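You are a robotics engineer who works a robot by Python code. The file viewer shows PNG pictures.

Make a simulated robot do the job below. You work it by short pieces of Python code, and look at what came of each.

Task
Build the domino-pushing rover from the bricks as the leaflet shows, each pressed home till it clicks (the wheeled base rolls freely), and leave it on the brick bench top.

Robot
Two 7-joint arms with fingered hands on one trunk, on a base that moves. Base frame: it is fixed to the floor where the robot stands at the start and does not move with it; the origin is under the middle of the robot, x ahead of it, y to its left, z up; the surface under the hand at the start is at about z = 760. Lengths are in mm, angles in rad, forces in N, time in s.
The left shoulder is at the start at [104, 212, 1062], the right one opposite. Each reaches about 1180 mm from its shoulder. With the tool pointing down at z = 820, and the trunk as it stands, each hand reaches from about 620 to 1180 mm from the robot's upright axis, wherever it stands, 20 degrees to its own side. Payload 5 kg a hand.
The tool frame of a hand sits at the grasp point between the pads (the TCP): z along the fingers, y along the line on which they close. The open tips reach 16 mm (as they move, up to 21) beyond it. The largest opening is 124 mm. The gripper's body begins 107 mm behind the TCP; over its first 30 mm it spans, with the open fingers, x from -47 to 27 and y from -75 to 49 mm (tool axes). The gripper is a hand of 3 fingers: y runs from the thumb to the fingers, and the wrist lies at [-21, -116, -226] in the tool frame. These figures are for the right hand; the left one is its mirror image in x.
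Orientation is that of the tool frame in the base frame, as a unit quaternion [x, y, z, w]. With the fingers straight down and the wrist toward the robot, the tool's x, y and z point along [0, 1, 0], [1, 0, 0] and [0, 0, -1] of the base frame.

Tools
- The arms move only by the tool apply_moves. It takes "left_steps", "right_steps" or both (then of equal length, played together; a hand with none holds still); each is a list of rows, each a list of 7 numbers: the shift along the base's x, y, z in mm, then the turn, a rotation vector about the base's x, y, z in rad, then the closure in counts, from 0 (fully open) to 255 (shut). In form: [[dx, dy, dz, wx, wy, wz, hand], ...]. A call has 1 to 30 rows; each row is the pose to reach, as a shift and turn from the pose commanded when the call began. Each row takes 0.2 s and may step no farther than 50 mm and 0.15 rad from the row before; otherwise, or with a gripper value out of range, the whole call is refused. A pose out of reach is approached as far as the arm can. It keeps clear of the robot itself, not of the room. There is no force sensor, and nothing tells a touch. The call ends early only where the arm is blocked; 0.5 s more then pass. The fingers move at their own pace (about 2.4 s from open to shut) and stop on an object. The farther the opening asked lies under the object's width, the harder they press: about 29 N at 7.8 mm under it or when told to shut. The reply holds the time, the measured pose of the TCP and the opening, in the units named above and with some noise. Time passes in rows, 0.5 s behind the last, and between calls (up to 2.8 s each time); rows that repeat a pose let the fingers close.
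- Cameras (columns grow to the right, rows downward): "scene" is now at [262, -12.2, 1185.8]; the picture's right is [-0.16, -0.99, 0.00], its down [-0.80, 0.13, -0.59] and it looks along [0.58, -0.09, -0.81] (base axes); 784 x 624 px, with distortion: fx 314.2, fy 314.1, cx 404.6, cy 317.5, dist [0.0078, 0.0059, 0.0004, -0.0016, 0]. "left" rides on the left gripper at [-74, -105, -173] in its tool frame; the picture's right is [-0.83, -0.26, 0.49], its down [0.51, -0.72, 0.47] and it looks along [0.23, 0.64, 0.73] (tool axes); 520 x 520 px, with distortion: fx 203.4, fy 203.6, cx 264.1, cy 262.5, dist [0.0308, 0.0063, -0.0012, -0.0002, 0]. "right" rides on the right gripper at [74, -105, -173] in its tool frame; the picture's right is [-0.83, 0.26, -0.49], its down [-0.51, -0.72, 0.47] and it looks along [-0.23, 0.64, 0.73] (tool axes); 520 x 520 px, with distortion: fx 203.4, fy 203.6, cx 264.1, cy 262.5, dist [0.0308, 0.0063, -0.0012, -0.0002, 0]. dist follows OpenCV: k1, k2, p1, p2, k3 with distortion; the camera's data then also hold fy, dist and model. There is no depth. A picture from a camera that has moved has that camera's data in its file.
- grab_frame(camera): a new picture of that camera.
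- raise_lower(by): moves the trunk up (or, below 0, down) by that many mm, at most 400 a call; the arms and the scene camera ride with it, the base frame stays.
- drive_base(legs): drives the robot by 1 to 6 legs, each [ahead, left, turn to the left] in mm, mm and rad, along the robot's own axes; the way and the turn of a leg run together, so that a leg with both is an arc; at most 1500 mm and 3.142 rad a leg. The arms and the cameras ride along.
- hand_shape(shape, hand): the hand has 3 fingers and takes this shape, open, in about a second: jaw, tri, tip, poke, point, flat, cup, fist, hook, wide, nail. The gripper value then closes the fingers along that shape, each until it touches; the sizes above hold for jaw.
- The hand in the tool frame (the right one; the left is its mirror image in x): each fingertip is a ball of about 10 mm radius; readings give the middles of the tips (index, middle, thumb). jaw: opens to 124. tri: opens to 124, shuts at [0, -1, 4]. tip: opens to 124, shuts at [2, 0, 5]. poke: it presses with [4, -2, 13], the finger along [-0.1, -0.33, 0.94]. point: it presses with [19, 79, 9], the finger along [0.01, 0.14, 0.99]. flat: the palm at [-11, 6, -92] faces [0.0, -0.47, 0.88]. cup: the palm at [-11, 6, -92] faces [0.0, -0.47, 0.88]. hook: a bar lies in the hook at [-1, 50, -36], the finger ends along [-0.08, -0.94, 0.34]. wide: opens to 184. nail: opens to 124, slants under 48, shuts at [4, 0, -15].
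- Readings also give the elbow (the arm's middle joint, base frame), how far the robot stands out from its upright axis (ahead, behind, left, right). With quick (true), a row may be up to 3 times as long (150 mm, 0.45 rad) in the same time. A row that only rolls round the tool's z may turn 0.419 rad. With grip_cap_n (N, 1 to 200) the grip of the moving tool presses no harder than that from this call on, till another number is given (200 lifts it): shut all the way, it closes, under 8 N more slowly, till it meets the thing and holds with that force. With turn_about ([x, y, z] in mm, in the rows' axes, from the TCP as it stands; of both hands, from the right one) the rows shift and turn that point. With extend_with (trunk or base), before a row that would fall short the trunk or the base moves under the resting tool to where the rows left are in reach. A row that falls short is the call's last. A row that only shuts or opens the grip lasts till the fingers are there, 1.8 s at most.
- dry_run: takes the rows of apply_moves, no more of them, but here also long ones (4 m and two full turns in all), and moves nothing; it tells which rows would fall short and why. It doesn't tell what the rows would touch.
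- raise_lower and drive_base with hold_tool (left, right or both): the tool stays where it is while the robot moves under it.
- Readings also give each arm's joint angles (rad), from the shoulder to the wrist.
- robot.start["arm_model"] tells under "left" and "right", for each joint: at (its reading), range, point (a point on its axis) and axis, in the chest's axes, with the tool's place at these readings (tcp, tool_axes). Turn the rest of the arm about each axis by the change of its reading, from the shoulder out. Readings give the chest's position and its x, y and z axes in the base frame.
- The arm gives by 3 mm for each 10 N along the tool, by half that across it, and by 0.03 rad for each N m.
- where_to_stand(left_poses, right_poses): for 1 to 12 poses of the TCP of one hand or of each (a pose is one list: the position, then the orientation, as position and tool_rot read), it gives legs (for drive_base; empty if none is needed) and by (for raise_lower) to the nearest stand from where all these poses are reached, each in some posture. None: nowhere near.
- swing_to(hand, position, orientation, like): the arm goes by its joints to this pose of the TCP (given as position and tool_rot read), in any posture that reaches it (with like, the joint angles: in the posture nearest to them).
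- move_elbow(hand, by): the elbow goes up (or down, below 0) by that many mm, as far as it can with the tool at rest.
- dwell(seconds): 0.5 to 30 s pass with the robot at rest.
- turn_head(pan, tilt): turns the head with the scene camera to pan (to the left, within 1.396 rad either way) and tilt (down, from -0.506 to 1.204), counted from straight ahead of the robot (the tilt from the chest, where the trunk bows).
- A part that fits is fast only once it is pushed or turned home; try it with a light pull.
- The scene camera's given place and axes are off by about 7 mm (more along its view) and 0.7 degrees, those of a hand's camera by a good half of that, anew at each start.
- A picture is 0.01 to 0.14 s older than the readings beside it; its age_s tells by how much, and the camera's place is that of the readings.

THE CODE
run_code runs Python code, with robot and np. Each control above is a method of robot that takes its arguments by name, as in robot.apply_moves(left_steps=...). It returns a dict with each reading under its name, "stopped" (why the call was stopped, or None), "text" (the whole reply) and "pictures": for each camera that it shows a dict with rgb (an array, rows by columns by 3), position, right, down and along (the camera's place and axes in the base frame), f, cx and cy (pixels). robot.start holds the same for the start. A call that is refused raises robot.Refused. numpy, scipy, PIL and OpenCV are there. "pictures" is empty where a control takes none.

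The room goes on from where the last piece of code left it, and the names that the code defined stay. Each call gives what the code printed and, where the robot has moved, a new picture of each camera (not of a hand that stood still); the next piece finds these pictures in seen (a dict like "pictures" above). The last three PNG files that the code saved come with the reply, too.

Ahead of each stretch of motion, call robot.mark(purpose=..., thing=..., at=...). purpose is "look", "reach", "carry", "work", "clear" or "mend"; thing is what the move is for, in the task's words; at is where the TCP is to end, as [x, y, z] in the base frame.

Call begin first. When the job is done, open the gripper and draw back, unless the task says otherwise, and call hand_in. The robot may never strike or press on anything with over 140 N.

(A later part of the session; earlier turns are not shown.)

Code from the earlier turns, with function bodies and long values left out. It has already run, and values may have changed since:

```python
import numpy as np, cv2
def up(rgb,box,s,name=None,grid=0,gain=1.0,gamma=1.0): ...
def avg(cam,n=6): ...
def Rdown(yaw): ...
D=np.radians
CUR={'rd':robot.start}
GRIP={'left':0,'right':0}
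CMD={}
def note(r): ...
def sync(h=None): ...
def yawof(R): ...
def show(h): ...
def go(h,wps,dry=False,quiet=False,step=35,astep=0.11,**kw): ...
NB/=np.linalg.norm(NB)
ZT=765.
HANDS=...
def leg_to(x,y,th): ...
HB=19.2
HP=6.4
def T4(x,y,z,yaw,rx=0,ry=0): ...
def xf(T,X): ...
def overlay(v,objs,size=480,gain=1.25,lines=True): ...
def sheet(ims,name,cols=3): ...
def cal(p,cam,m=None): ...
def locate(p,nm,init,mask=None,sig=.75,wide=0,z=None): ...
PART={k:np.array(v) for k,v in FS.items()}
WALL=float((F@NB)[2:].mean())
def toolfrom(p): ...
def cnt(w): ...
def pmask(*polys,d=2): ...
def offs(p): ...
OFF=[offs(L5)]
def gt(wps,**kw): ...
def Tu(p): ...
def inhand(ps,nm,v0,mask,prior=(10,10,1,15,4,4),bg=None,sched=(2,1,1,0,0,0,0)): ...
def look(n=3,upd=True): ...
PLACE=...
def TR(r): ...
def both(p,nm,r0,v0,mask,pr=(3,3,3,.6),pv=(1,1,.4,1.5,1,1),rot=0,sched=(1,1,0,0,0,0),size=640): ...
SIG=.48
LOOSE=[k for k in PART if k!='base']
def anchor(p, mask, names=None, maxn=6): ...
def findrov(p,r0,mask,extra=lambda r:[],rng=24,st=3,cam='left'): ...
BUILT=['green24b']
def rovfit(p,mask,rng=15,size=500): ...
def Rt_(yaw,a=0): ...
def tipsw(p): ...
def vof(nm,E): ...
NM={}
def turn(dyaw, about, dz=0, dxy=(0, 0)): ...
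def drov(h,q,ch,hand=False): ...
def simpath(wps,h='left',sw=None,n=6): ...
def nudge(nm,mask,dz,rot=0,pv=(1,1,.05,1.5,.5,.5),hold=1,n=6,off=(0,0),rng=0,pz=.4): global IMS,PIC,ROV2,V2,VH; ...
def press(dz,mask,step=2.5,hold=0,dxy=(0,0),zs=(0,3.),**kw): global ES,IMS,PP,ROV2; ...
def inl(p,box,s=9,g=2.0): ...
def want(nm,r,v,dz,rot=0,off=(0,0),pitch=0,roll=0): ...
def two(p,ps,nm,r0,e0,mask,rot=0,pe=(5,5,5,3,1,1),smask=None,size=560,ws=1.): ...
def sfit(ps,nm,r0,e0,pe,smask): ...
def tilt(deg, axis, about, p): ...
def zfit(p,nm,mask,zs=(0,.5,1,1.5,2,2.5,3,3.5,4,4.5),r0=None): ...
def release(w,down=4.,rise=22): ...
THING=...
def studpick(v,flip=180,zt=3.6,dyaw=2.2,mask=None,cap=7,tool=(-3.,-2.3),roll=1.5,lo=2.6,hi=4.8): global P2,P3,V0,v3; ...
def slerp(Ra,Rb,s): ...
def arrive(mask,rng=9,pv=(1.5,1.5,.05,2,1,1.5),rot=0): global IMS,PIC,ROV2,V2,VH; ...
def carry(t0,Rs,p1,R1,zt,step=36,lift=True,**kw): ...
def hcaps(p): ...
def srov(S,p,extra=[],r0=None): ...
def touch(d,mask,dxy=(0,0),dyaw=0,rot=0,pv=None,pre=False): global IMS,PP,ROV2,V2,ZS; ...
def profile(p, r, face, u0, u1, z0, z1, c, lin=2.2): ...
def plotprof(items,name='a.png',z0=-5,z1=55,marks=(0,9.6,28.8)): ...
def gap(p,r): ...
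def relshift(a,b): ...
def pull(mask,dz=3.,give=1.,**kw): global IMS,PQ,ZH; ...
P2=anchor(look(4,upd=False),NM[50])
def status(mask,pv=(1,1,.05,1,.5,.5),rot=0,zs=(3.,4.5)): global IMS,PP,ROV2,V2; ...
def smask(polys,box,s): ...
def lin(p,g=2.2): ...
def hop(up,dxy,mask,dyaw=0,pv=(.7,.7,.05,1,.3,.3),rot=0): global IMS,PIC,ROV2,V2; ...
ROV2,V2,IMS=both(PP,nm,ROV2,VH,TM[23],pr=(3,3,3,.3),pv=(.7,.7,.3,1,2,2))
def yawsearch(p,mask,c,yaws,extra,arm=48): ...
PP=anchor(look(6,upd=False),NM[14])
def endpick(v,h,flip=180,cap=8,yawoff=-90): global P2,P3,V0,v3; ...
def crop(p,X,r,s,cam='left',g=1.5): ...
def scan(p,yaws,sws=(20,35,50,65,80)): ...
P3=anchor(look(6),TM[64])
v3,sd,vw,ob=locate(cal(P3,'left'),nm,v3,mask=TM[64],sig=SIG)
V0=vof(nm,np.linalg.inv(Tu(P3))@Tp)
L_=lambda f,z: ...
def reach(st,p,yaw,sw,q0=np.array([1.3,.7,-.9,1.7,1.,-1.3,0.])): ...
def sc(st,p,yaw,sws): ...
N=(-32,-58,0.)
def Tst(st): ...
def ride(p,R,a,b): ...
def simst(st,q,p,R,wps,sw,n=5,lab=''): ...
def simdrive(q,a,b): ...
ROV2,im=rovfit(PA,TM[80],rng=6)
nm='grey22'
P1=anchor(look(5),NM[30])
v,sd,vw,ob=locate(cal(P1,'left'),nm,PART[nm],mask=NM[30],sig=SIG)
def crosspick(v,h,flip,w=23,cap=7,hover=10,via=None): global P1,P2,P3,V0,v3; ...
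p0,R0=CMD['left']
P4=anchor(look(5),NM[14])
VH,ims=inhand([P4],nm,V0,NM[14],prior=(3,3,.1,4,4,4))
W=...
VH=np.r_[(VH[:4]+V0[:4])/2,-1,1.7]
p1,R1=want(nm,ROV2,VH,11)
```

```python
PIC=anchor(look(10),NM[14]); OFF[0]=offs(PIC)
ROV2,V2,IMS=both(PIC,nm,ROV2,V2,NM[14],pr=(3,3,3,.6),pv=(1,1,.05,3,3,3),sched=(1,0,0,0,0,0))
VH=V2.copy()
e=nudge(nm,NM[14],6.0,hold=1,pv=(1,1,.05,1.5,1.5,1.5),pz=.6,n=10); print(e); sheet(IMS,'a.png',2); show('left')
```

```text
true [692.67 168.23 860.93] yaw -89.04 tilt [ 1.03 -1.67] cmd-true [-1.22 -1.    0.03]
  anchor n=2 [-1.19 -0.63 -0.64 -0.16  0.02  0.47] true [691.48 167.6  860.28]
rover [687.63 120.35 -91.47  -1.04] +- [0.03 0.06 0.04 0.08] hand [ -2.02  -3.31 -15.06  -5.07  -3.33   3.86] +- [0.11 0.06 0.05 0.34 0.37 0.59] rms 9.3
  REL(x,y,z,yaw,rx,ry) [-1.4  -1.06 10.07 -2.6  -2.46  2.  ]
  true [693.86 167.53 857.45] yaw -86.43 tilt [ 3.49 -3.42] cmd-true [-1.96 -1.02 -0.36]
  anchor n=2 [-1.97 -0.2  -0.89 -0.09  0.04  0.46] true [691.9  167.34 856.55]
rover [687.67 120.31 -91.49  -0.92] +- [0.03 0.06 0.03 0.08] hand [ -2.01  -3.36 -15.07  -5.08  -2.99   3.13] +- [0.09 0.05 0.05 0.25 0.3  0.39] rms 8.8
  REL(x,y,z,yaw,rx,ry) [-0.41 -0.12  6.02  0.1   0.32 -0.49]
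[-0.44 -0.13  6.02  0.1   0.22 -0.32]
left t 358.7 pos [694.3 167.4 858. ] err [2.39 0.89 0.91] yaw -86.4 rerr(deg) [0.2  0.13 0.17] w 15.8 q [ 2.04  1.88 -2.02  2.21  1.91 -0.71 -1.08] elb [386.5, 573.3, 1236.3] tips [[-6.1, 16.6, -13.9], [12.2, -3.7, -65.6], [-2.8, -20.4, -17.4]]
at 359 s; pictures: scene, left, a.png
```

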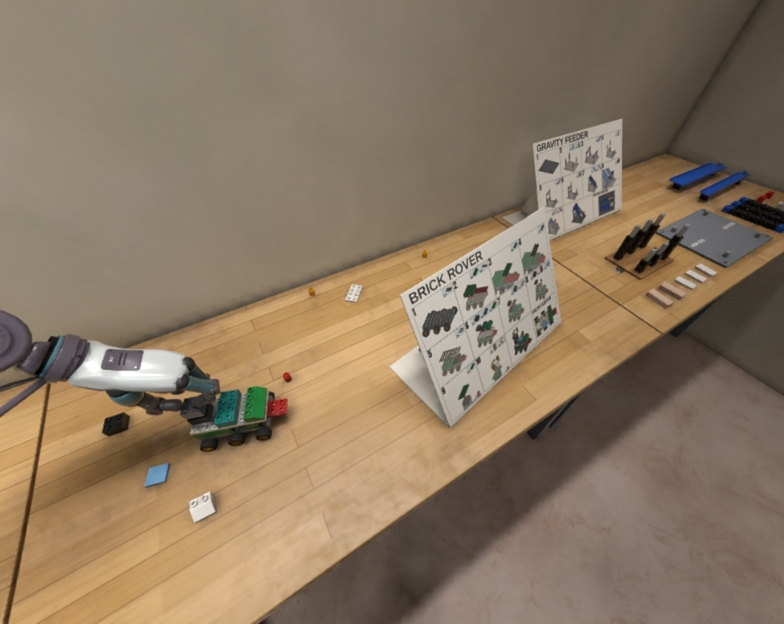

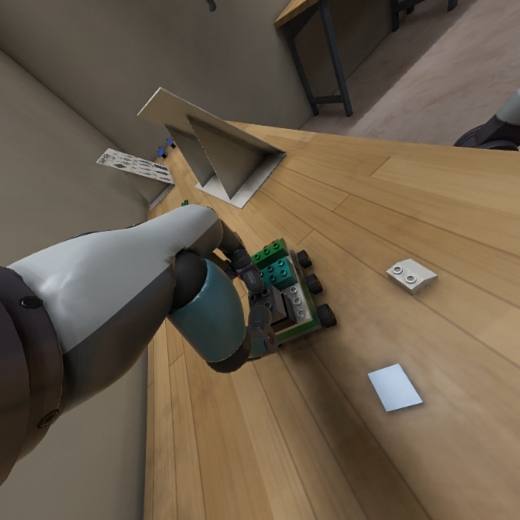

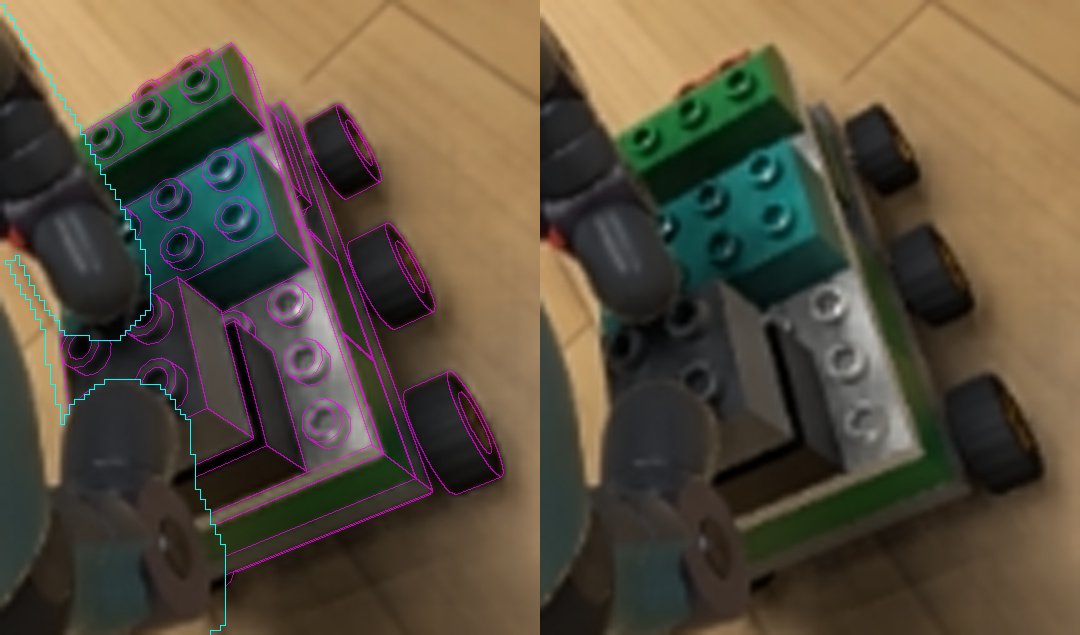

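```python
touch(5.0,NM[14],dxy=(.3,.05),pv=(.5,.5,.05,1,1,1),pre=True)
```

```text
true [693.27 167.13 855.17] yaw -86.43 tilt [ 3.46 -3.41] cmd-true [-1.33 -0.92 -3.08]
  anchor n=2 [-1.13 -0.49 -0.77 -0.15 -0.01  0.49] true [692.14 166.64 854.4 ]
rover [687.58 120.2  -91.49  -0.96] +- [0.03 0.06 0.03 0.08] hand [ -1.89  -2.99 -15.07  -3.17  -3.7    3.24] +- [0.11 0.05 0.05 0.28 0.33 0.44] rms 8.8
  REL(x,y,z,yaw,rx,ry) [ 0.24  0.48  3.93  2.   -0.43 -0.43]
   force about 1 N
rover [687.55 120.28 -91.48  -0.84] SEAT grey22 [ 0.72  1.01  3.    2.37 -0.02 -0.01] +- [0.1  0.06 0.02 0.26 0.1  0.1 ] rms 8.9
rover [687.59 120.16 -91.49  -1.01] SEAT grey22 [-0.22  0.28  4.5   2.21 -0.03 -0.  ] +- [0.1  0.06 0.02 0.23 0.1  0.1 ] rms 8.8
at 360 s; pictures: scene, a.png
```

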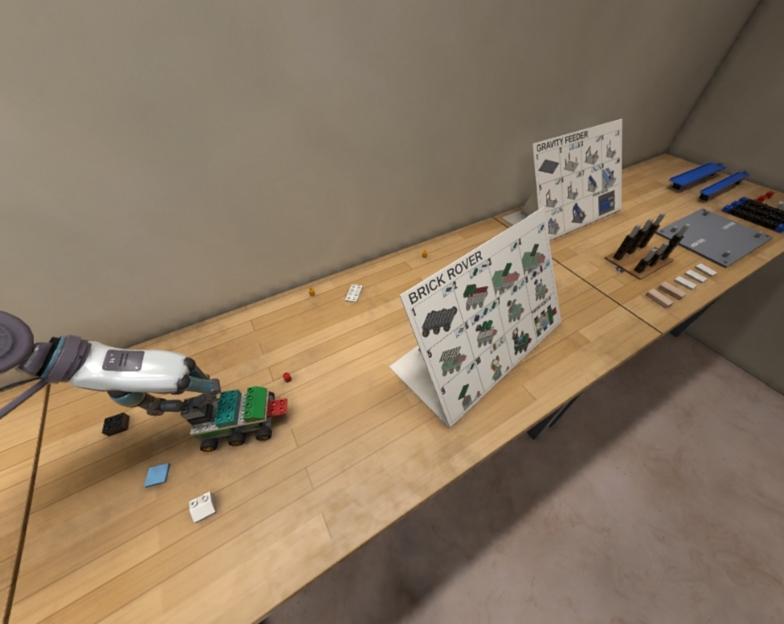

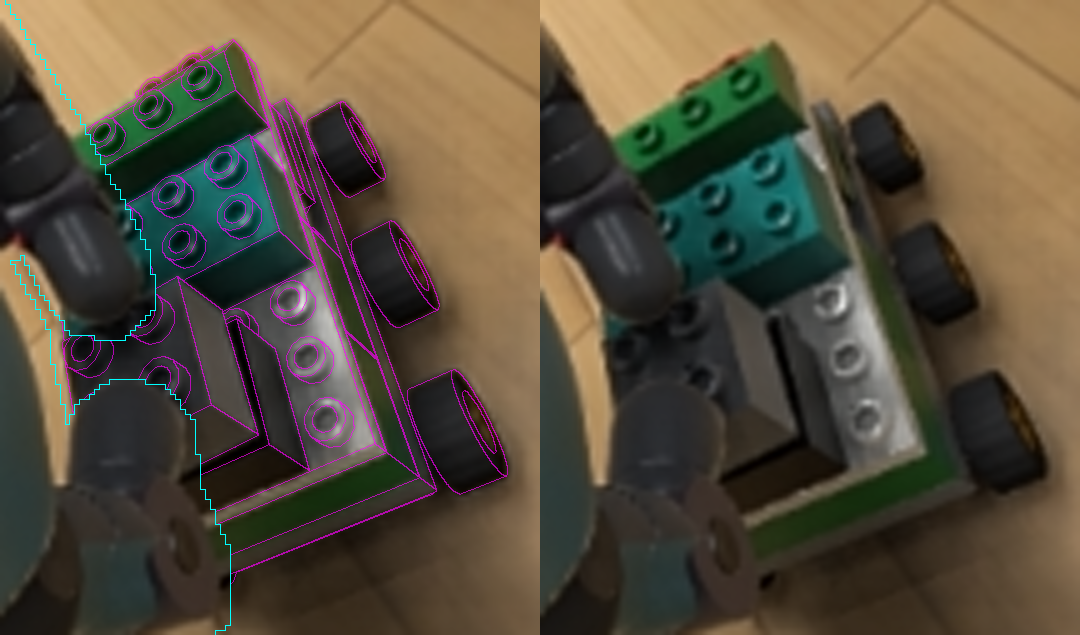

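```python
PIC=PP; VH=V2.copy()
pa,Ra=turn(-1.3,xf(TR(ROV2),PLACE[nm]),0,(0,-.3)); pb,Rb=turn(-2.7,xf(TR(ROV2),PLACE[nm]),-.5,(0,-.65))
go('left',[(pa,Ra,None),(pb,Rb,None),(None,None,None)],quiet=True)
status(NM[14],pv=(.7,.7,.05,1.5,1,1))
```

```text
true [691.45 165.66 854.46] yaw -89.33 tilt [ 3.48 -4.08] cmd-true [-0.23  0.41 -2.87]
  anchor n=2 [-0.75  0.25 -1.1   0.03 -0.15  0.26] true [690.7  165.91 853.36]
rover [687.55 119.37 -91.45  -0.92] +- [0.03 0.05 0.04 0.07] hand [ -1.82  -2.94 -15.07  -2.73  -2.37   3.74] +- [0.12 0.06 0.05 0.28 0.32 0.45] rms 9.2
  REL(x,y,z,yaw,rx,ry) [ 0.14 -0.5   2.84 -0.45  1.08 -0.35]
   force about 1 N, w 16.4
rover [687.56 119.31 -91.44  -1.  ] SEAT grey22 [-0.14 -0.74  3.   -0.38  0.08 -0.01] +- [0.1  0.07 0.02 0.25 0.1  0.1 ] rms 9.2
rover [687.58 119.26 -91.43  -1.07] SEAT grey22 [-1.17 -1.46  4.5  -0.39  0.08 -0.  ] +- [0.1  0.07 0.02 0.23 0.1  0.1 ] rms 9.2
at 361 s; pictures: scene, left, a.png
```

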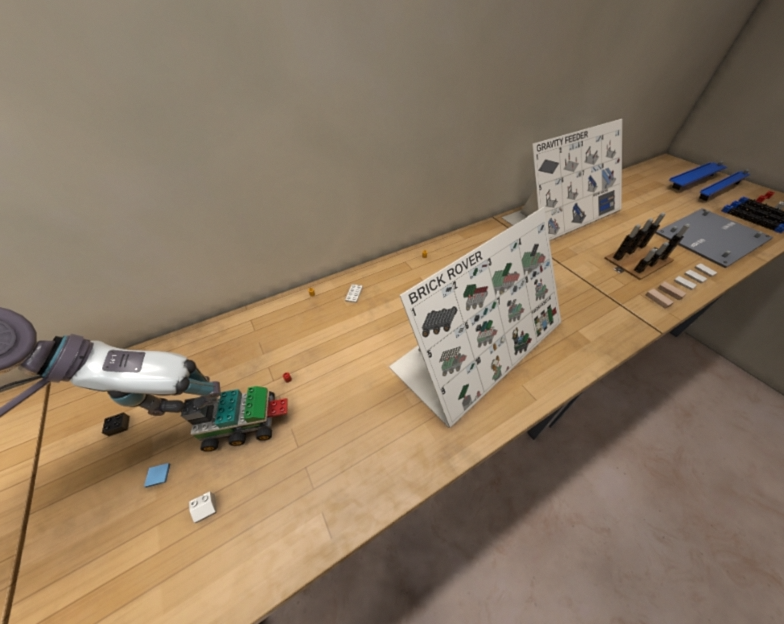

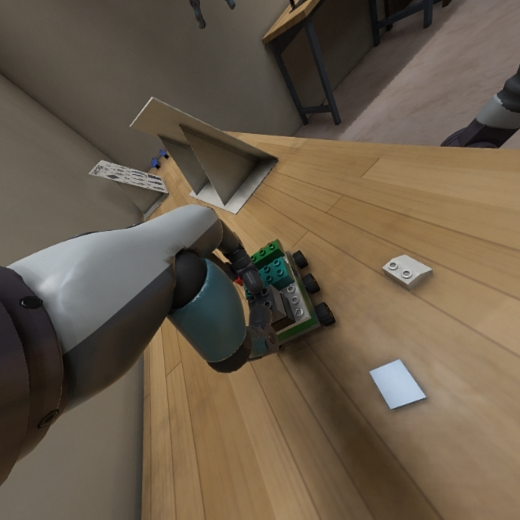

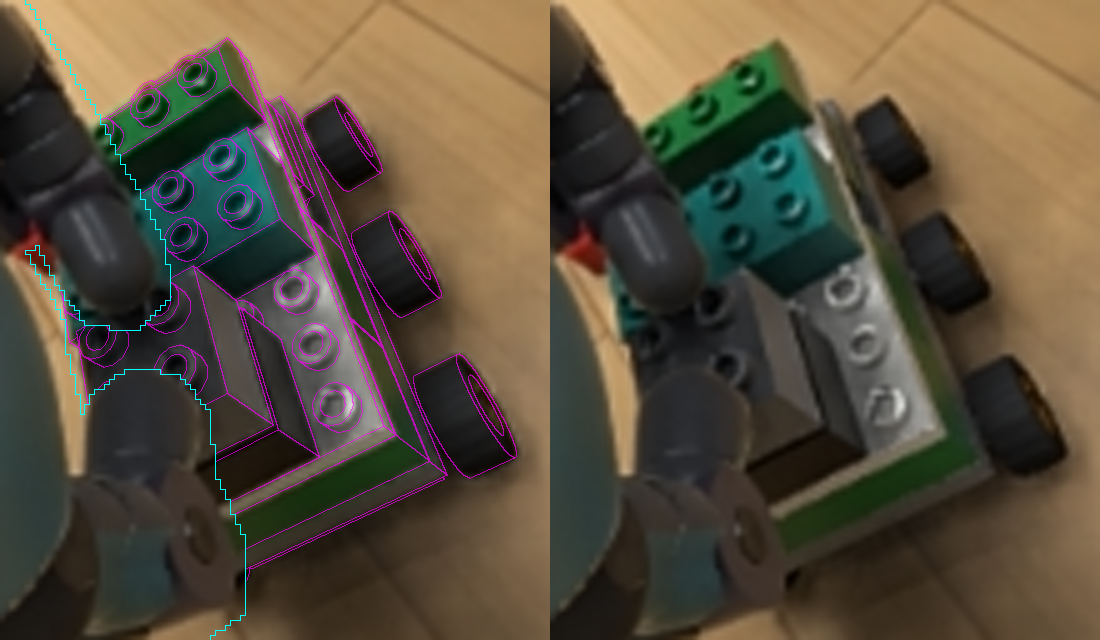

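```python
press(10.5,NM[14],2.2,hold=1,dxy=(0,.5),grip_cap_n=12); zfit(PP,nm,NM[14],zs=(-1,-.5,0,.5,1,1.5,2,2.5,3,3.5)); sheet(IMS,'a.png',2)
```

```text
true [692.36 165.74 850.19] yaw -89.40 tilt [ 3.34 -4.1 ] cmd-true [-0.63  0.32 -9.1 ]
  anchor n=2 [-1.19 -0.39 -0.85 -0.12 -0.04  0.56] true [691.16 165.35 849.33]
  roll search [(0.141, 0.0), (0.169, -1.5), (0.185, 1.5), (0.21, -3.0)]
rover [687.5  118.48 -91.49  -1.09] SEAT grey22 [ 0.04 -0.04 -0.32 -0.16  0.    0.14] +- [0.05 0.04 0.13 0.21 0.23 0.26] rms 8.9
rover [687.49 118.52 -91.49  -1.04] SEAT grey22 [ 0.02 -0.03  1.9  -0.11  0.13 -0.03] +- [0.05 0.05 0.2  0.24 0.26 0.28] rms 9.2
   hand z 849.33, force about 21 N, w 18.1 tips [[-5.8, 18.3, -14.6], [13.2, -2.8, -71.0], [-2.6, -20.3, -17.2]]
   zfit [0.18 0.16 0.18 0.21 0.25 0.28 0.31 0.33 0.35 0.36] -> -0.47
at 363 s; pictures: scene, left, a.png
```

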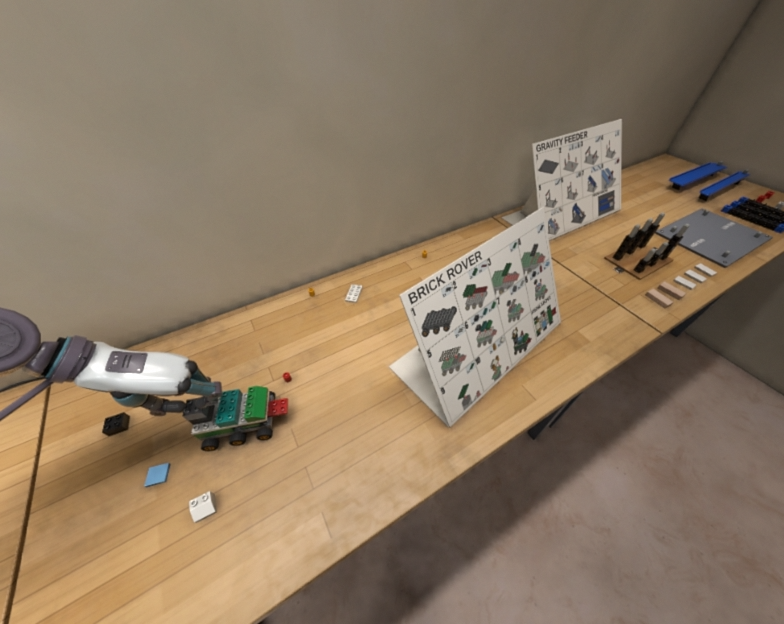

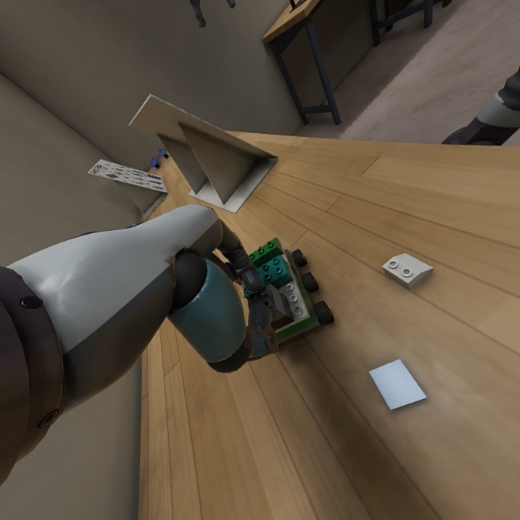

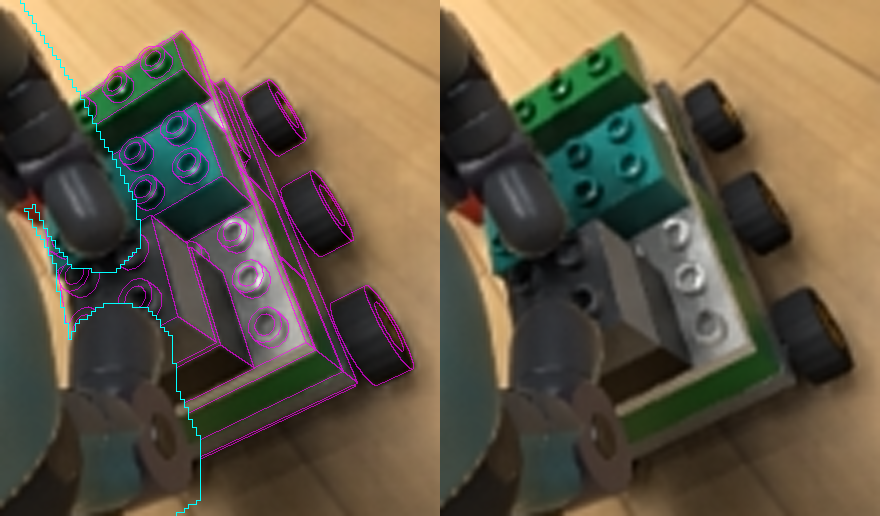

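```python
BUILT.append(nm)
x=pull(NM[14],dz=3,give=2.,grip_cap_n=10); sheet(IMS,'a.png',2); show('left')
v=PART['w24']; R=Rt_(v[2]-90-.3,1.3); xy=v[:2]-(R@np.array([-1.8,-.5,-2]))[:2]; t0=toolfrom(PQ)[0]; Rs=toolfrom(PQ)[1]
L_=lambda f,z:np.r_[t0[:2]*(1-f)+xy*f,z]
W=[(np.r_[t0[:2],866],None,None,8),(L_(.15,880),Rt_(-80,1),None,26),(L_(.55,862),Rt_(-50,1),cnt(52),42),(L_(.92,805),R,None,40),(np.r_[xy,ZT+16.5],R,None,16)]
simpath(W+[(np.r_[xy,ZT+3],R,None)])
for lab,c in zip('ijklmnopqrstuvwxyzab',HANDS): print(c, round(WALL-(np.r_[xy,ZT+3]+R@(c[:3]*[-1,1,1]))@NB-c[3]))
```

```text
true [692.37 166.7  853.24] yaw -89.45 tilt [ 3.46 -4.09] cmd-true [-0.65 -0.64  0.19]
  anchor n=2 [-0.98  0.23 -1.1   0.02 -0.08  0.56] true [691.39 166.93 852.15]
  roll search [(0.142, -1.5), (0.154, -3.0), (0.199, -4.5), (0.214, 0.0)]
rover x,y,yaw,dz,roll,pitch [687.43 120.62 -91.46  -0.64   0.27   0.63] rms 9.3
   hand rose 0.8 over its seat height; part rose -0.1
left t 363.6 pos [692.3 167.  853.3] err [ 0.58  0.94 -0.13] yaw -89.4 rerr(deg) [-0.29 -0.09 -0.12] w 14.5 q [ 2.03  1.86 -2.03  2.2   1.96 -0.72 -1.16] elb [392.7, 574.2, 1236.6] tips [[-6.0, 17.7, -13.9], [13.2, -2.8, -71.0], [-3.3, -19.6, -15.5]]
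  sim [691.39 166.93 866.  ] True [ 2.04  1.87 -2.    2.21  1.95 -0.75 -1.13] sw 103 leaf/wall/bench/rover [323. 197. 257. 186.]
  sim [739.03 120.29 880.  ] True [ 1.88  1.72 -1.81  2.18  1.82 -0.69 -0.74] sw 103 leaf/wall/bench/rover [271. 175. 270. 194.]
  sim [866.08  -4.08 862.  ] True [ 2.03  1.36 -1.96  2.05  1.07 -0.61  0.49] sw 103 leaf/wall/bench/rover [226. 134. 269. 187.]
  sim [ 983.6  -119.12  805.  ] True [ 1.88  0.97 -1.85  1.74  0.73 -0.82  1.21] sw 103 leaf/wall/bench/rover [128.  40. 211. 169.]
  sim [1009.01 -143.99  775.38] True [ 1.84  0.89 -1.86  1.62  0.74 -0.77  1.21] sw 103 leaf/wall/bench/rover [127.  24. 181. 164.]
  sim [1009.01 -143.99  761.88] True [ 1.82  0.88 -1.86  1.6   0.72 -0.76  1.22] sw 104 leaf/wall/bench/rover [126.  23. 168. 154.]
[ 0. 45.  0. 14.] 45
[  0. -40.   0.  14.] 108
[ -4.  60. -45.  22.] 23
[ -4.  45. -85.  32.] 25
[  0. -55. -40.  18.] 116
[  0. -35. -90.  32.] 88
[ -10.  -15. -130.   45.] 54
[ -15.  -60. -170.   42.] 88
[  74. -105. -173.   25.] 198
[  40. -125. -200.   20.] 196
at 364 s; pictures: scene, left, a.png
```

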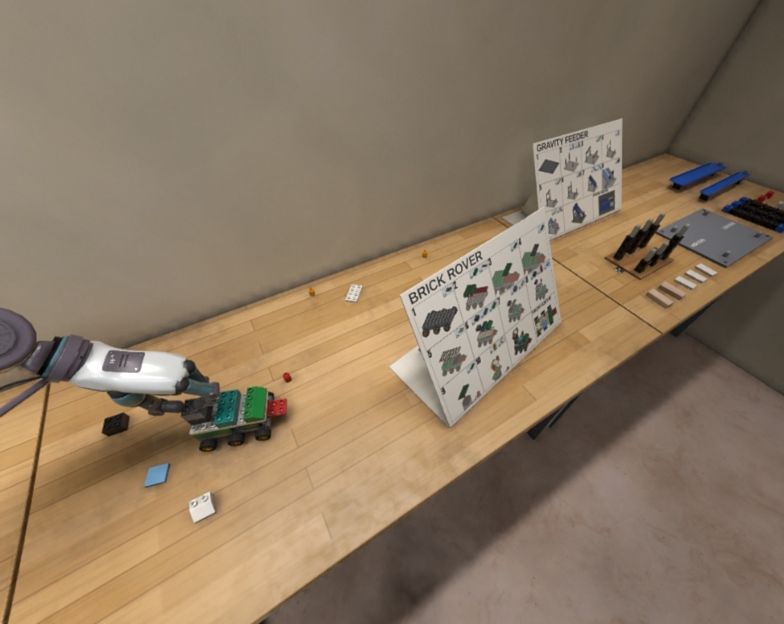

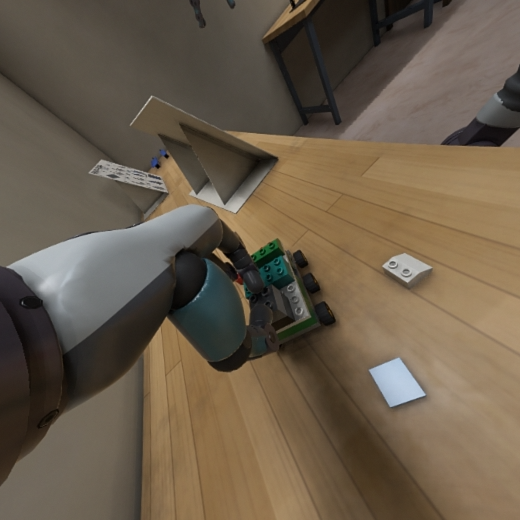

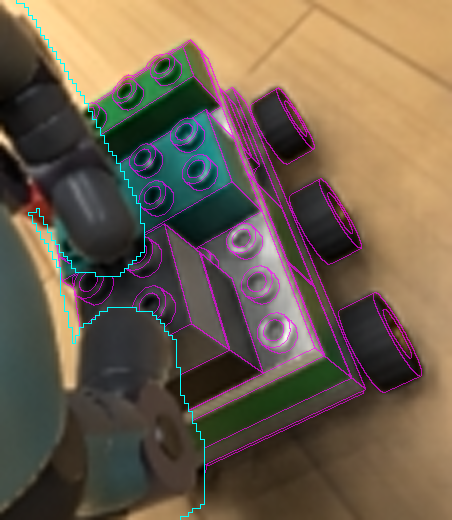

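```python
p0,R0=CMD['left']; robot.mark(purpose='clear',thing=THING[nm],at=[float(x) for x in t0+[0,0,14]])
go('left',[(p0+[0,0,-2.2],None,None,2.2),(None,None,cnt(30))],quiet=True)
nm='w24'; LOOSE.remove(nm); robot.mark(purpose='reach',thing=THING[nm],at=[float(xy[0]),float(xy[1]),float(ZT+3.6)])
OFF[0]=(np.array([-.5,-.2,-.8]),np.eye(3))
gt(W,astep=.14)
P1=anchor(look(5),NM[50]); OFF[0]=offs(P1)
v,sd,vw,ob=locate(cal(P1,'left'),nm,PART[nm],mask=NM[50],sig=SIG); print(v,sd,PART[nm]); Tp=T4(v[0],v[1],ZT,D(v[2]-90)); print(xf(np.linalg.inv(Tp),tipsw(P1)))
sheet([overlay(vw,ob,gain=1.1)],'a.png',2)
```

```text
left t 369.6 pos [1008.9 -143.6  775.5] err [0.39 0.59 0.92] yaw -23.7 rerr(deg) [0.13 0.11 0.05] w 51.5 q [ 1.82  0.89 -1.83  1.61  0.73 -0.79  1.19] elb [731.0, 285.1, 1178.2] tips [[-2.1, 36.5, -12.2], [13.0, -4.0, -57.3], [-2.4, -36.6, -12.8]]
  true [1008.68 -143.82  775.13] yaw -23.69 tilt [ 1.08 -0.39] cmd-true [-0.17 -0.38 -0.56]
  anchor n=1 [-0.1   0.07 -0.18  0.17 -0.   -0.1 ] true [1008.58 -143.74  774.95]
[1007.43 -145.19   66.77] [0.04 0.04 0.11] [1007.79 -145.42   66.58]
[[ 36.72  -0.63  29.  ]
 [-36.37  -0.34  28.14]]
at 370 s; pictures: scene, left, a.png
```

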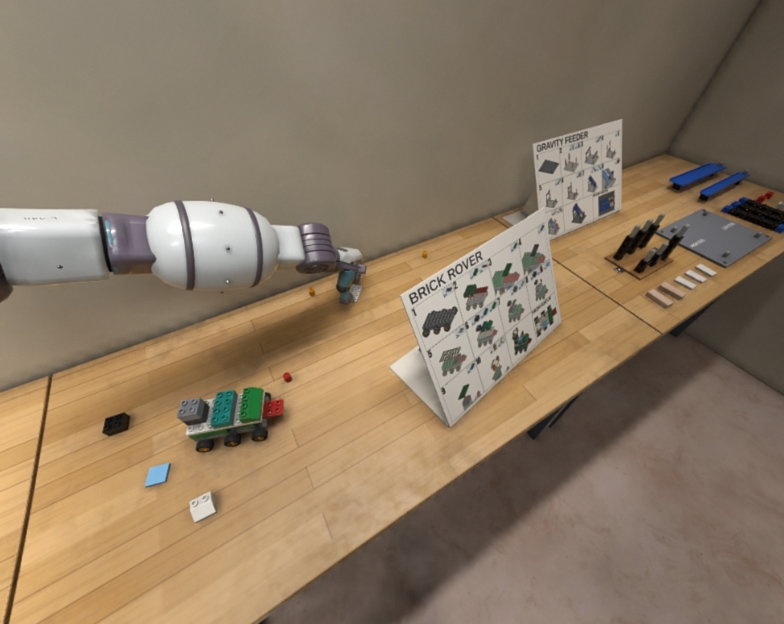

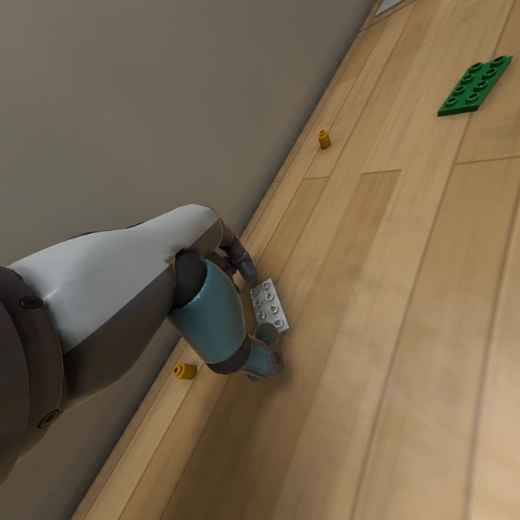

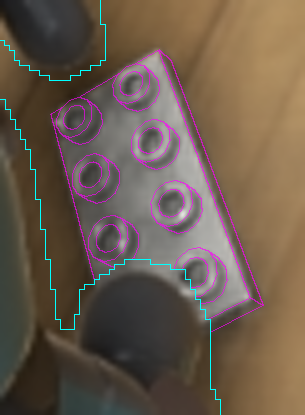

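```python
PW=P1
ims=endpick(v,HP)
if len(ims) and CUR['rd']['left_width']<51 and GRIP['left']==255:
    robot.mark(purpose='carry',thing=THING[nm],at=[687.,122.,840.])
    p0,R0=CMD['left']; r=go('left',[(p0+[0,0,17],None,None,8.5)]); P4=anchor(look(5),NM[46]); OFF[0]=offs(P4)
    VH,im2=inhand([P4],nm,V0,NM[46],prior=(3,3,.2,4,4,4)); ims+=im2
S=avg('scene',10); r0=findrov(S,ROV2,None,rng=18,st=3,cam='scene'); rs,im3=srov(S,P4,r0=r0); sheet(ims+im3,'a.png',3)
```

```text
true [1008.26 -145.28  765.97] yaw -23.67 tilt [ 1.07 -0.39] cmd-true [ 0.31  1.08 -2.07]
  anchor n=0 [0. 0. 0. 0. 0. 0.] true [1008.26 -145.28  765.97]
[1007.71 -146.28   66.87] [[ 36.34  -1.33  20.01]
 [-36.75  -0.93  19.17]]
not closing
  roll search [(0.171, -9.0), (0.271, -12.0), (0.341, -6.0), (0.424, -15.0)]
scene rover [688.48 128.51 -91.58  -0.38] [0.12 0.11 0.05 0.22] 10.384631
at 370 s; pictures: scene, left, a.png
```

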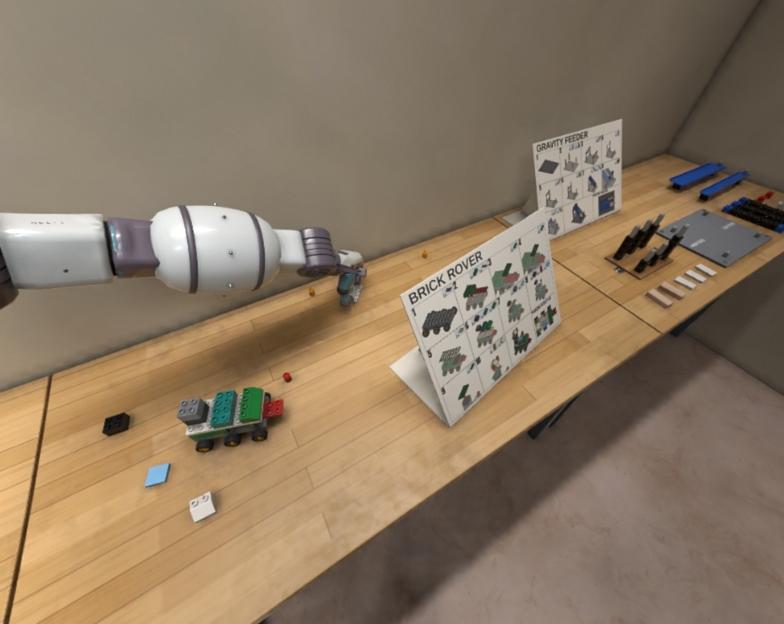

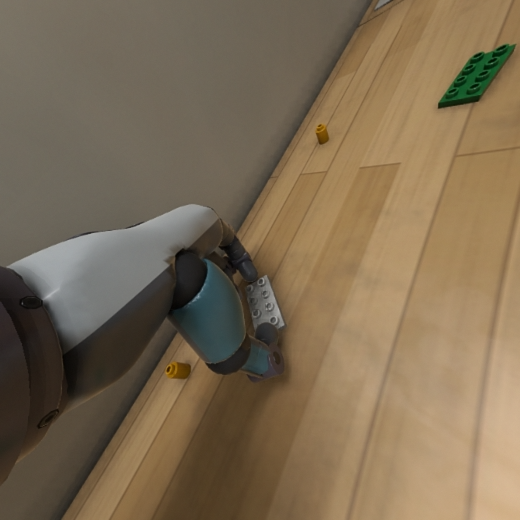

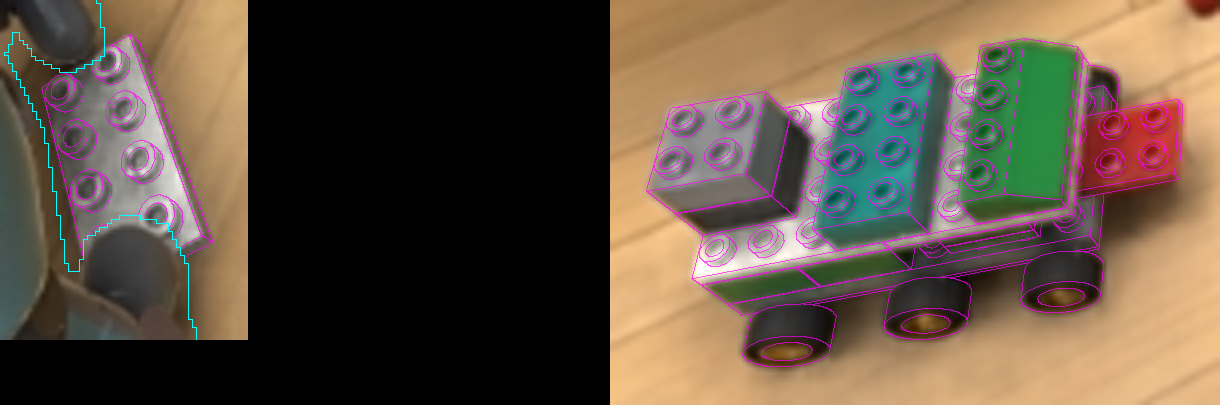

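```python
ROV2=np.array([687.8,128.5,-91.5,-.3])
p0,R0=CMD['left']; d=R0@np.array([.8,0,0])
go('left',[(p0+d+[0,0,-1.1],None,None),(p0+d+[0,0,-2.4],None,255),(p0+d+[0,0,-3.7],None,None),(None,None,None)],grip_cap_n=8); P3=anchor(look(5),NM[46]); OFF[0]=offs(P3)
v3,sd,vw,ob=locate(cal(P3,'left'),nm,v,mask=NM[46],sig=SIG); Tp=T4(v3[0],v3[1],ZT,D(v3[2]-180)); print(v3,xf(np.linalg.inv(Tp),tipsw(P3)))
V0=vof(nm,np.linalg.inv(Tu(P3))@Tp); print('V0',V0); ims=[overlay(vw,ob,420,1.1)]
robot.mark(purpose='carry',thing=THING[nm],at=[687.,129.,840.])
p0,R0=CMD['left']; r=go('left',[(p0+[0,0,17],None,None,8.5)]); P4=anchor(look(5),NM[46]); OFF[0]=offs(P4)
VH,im2=inhand([P4],nm,V0,NM[46],prior=(3,3,.2,4,4,4)); sheet(ims+im2,'a.png',2)
```

```text
left t 371.7 pos [1008.9 -143.9  764.2] err [ 0.   -0.43  4.  ] yaw -23.7 rerr(deg) [ 0.11 -0.16 -0.1 ] w 49.2 q [ 1.8   0.88 -1.82  1.6   0.71 -0.77  1.21] elb [730.8, 285.3, 1171.4] tips [[-3.1, 33.0, -13.2], [13.5, -5.0, -62.0], [-3.4, -33.7, -14.4]]
  true [1008.96 -143.76  763.64] yaw -23.67 tilt [ 1.42 -0.53] cmd-true [-0.07  0.29 -3.45]
  anchor n=0 [0. 0. 0. 0. 0. 0.] true [1008.96 -143.76  763.64]
[1008.96 -145.27   67.03] [[  2.12  32.01  18.83]
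 [  1.61 -34.7   18.27]]
V0 [  0.56  -1.39  -4.78 -89.3   -0.08   1.52]
left t 372.6 pos [1008.6 -143.4  777.1] err [-0.3   0.07 -0.1 ] yaw -23.8 rerr(deg) [ 0.04 -0.48 -0.2 ] w 49.2 q [ 1.83  0.89 -1.83  1.62  0.72 -0.79  1.21] elb [730.6, 291.7, 1179.4] tips [[-3.1, 33.0, -13.2], [13.3, -3.1, -69.8], [-3.4, -33.7, -14.4]]
  true [1008.84 -143.32  777.24] yaw -23.71 tilt [ 1.68 -0.6 ] cmd-true [ 0.06 -0.15 -0.04]
  anchor n=1 [-0.36  0.05 -0.3   0.29  0.   -0.34] true [1008.48 -143.28  776.93]
inhand w24 [  0.58  -1.47  -4.7  -89.35  -0.54   0.13] +- [0.12 0.09 0.16 0.16 0.4  0.26] rms [10.2]
at 373 s; pictures: scene, left, a.png
```

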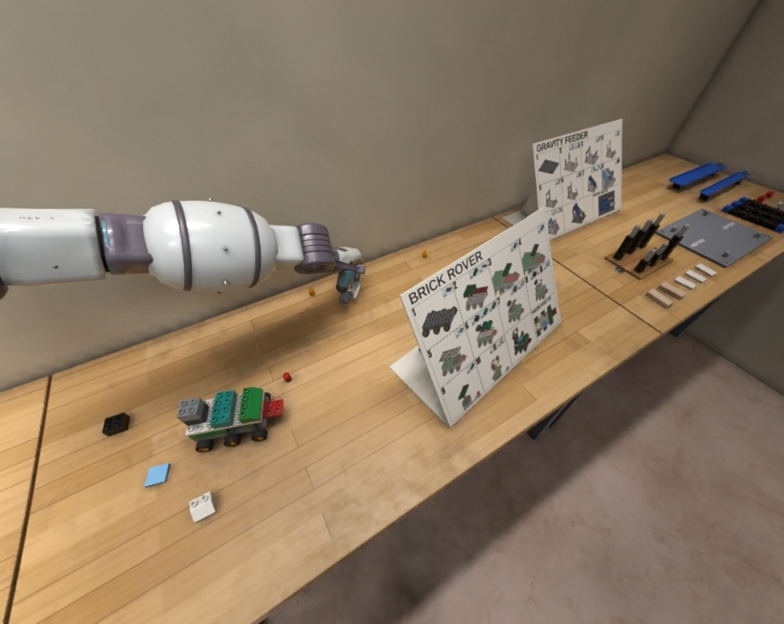

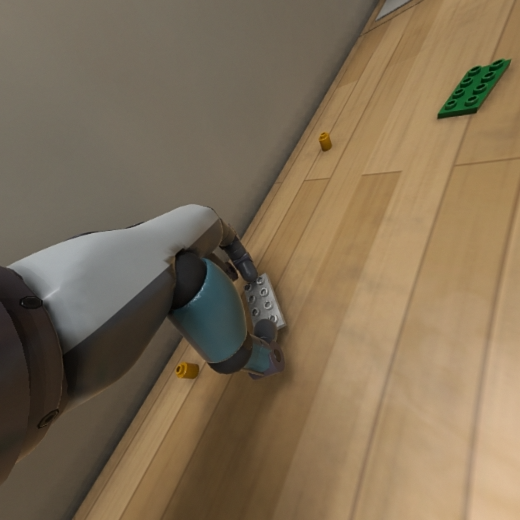

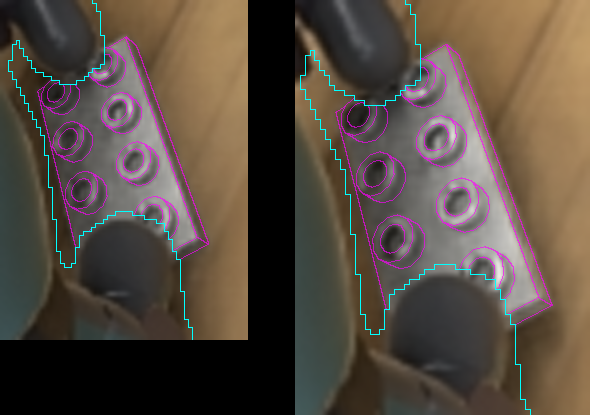

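```python
VH=np.r_[(VH[:4]+V0[:4])/2,VH[4:]]; p1,R1=want(nm,ROV2,VH,10); Fn=tuple(CUR['rd']['robot x, y, heading'])
_,RF=ride(p1,R1,N,Fn); t0,Rs=toolfrom(P4); W=[((1000,-144,815),None,None,20),((955,-145,882),RF,None,34)]
q,p,R=simst(Fn,CUR['rd']['left_joint angles'],*CMD['left'],W,103); simdrive(q,Fn,N); print(ride(p,R,Fn,N)[0],p1)
gt(W); note(robot.drive_base(legs=[leg_to(*N)])); sync(); print(CUR['rd']['robot x, y, heading']); show('left')
PIC=anchor(look(5),NM[46]); OFF[0]=offs(PIC); r_,im=rovfit(PIC,NM[46]|pmask([(240,270),(275,268),(292,330),(250,340)]),rng=6); sheet(im,'a.png')
```

```text
[1000. -144.  815.] True [ 1.87  0.93 -1.83  1.7   0.76 -0.84  1.19] sw 101 leaf/wall/bench/rover [127.  25. 190. 167.]
    [ 955. -145.  882.] True [ 2.02  0.98 -1.89  1.86  0.86 -0.91  1.15] sw 102 leaf/wall/bench/rover [ 93.  41. 235. 195.]
   drive: min [ 93.  77. 291.  13.] end [343. 165. 291.  13.]
[738.59 204.91 882.  ] [687.28 129.93 850.54]
left t 374.1 pos [ 953.7 -144.9  882.4] err [-1.72  0.29  0.13] yaw -26.7 rerr(deg) [ 0.14 -0.14  0.23] w 49.2 q [ 1.96  0.98 -1.8   1.85  0.86 -0.94  1.11] elb [717.6, 325.5, 1228.0] tips [[-3.1, 33.0, -13.2], [13.0, -3.1, -70.9], [-3.4, -33.7, -14.4]]
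[-32.1, -54.9, 0.003]
left t 376.3 pos [739.8 206.2 881.9] err [0. 0. 0.] yaw -1.9 rerr(deg) [0. 0. 0.] w 47.8 q [ 1.96  0.98 -1.8   1.85  0.86 -0.94  1.11] elb [326.0, 532.4, 1225.9] tips [[-4.1, 33.0, -14.3], [13.0, -3.1, -70.9], [-3.4, -33.7, -14.4]]
  true [739.68 205.96 881.04] yaw -1.94 tilt [-0.32  0.41] cmd-true [0.12 0.24 0.86]
  anchor n=1 [-0.81 -0.3  -0.1  -0.12  0.21  0.21] true [738.87 205.66 880.94]
  roll search [(0.227, 0.0), (0.423, 3.0), (0.425, -3.0), (0.509, 6.0)]
rover [687.44 128.55 -91.73  -0.75] rms 11.2
at 376 s; pictures: scene, right, left, a.png
```

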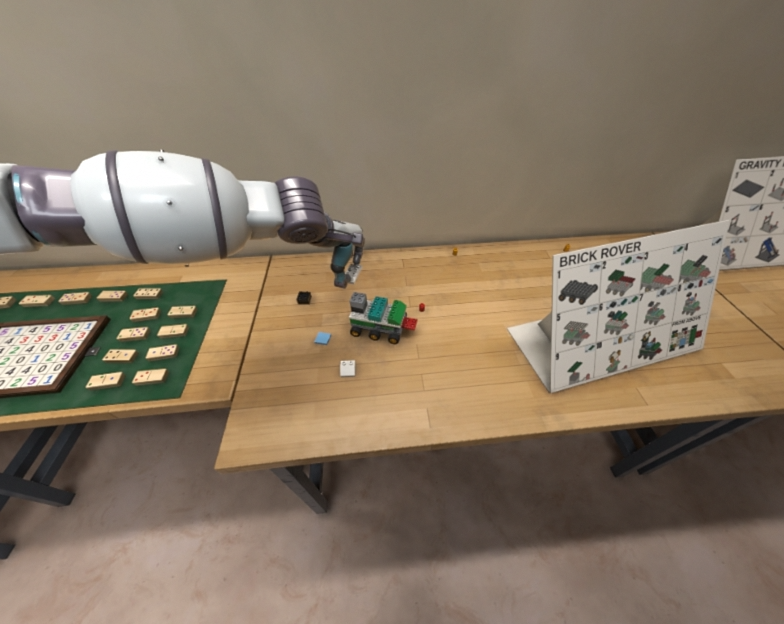

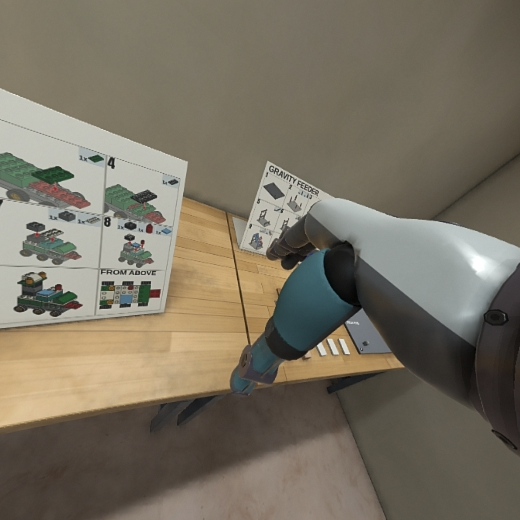

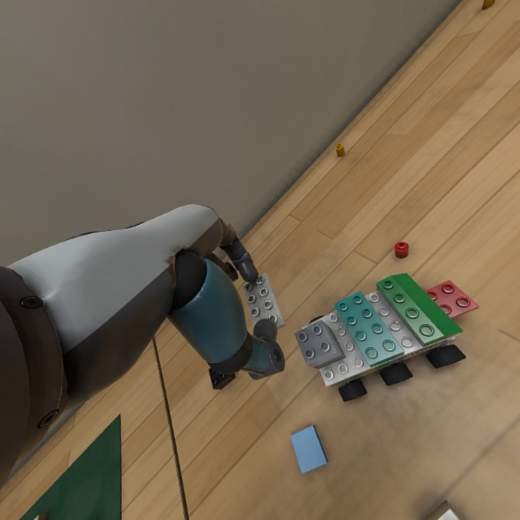

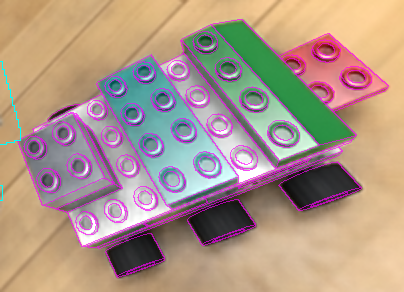

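```python
ROV2=np.r_[r_[:3],-.3]; VH,im2=inhand([PIC],nm,VH,NM[46],prior=(1,1,.1,2,2,2)); p1,R1=want(nm,ROV2,VH,9.5)
OFF[0]=(np.array([.3,.6,-.8]),OFF[0][1])
gt([(np.r_[p1[:2]+[6,9],879],R1,None,30),(np.r_[p1[:2],866],R1,None,16),(p1,R1,None,9)])
arrive(NM[46],rng=3)
RC=avg('right',12); up(RC['rgb'],(0,140,200,340),7,'b.png',gain=1.25)
```

```text
inhand w24 [  0.73  -1.33  -4.73 -89.45  -0.26  -0.09] +- [0.07 0.07 0.09 0.13 0.32 0.23] rms [10.3]
left t 378.1 pos [686.7 129.4 849.3] err [-0.37 -1.1   0.08] yaw -2.4 rerr(deg) [ 0.06  0.01 -0.14] w 47.8 q [ 1.89  0.92 -1.8   1.98  0.7  -1.05  1.31] elb [347.7, 514.7, 1199.9] tips [[-4.1, 33.0, -14.3], [13.0, -3.1, -70.9], [-3.4, -33.7, -14.4]]
  true [686.63 130.07 849.37] yaw -2.39 tilt [-0.11  0.36] cmd-true [ 0.44  0.44 -0.15]
  anchor n=2 [-0.26 -0.32 -0.19 -0.18  0.09 -0.14] true [686.37 129.75 849.18]
  roll search [(0.141, 0.0), (0.264, -3.0), (0.278, 3.0)]
rover [687.66 128.33 -91.73  -0.33] +- [0.05 0.03 0.03 0.08] hand [  0.72  -1.42  -4.73 -89.47  -0.48  -0.02] +- [0.05 0.04 0.05 0.1  0.2  0.18] rms 9.8
  REL(x,y,z,yaw,rx,ry) [ 0.05 -0.63  8.69 -0.14 -0.12 -0.13]
at 378 s; pictures: scene, left, a.png, b.png
```

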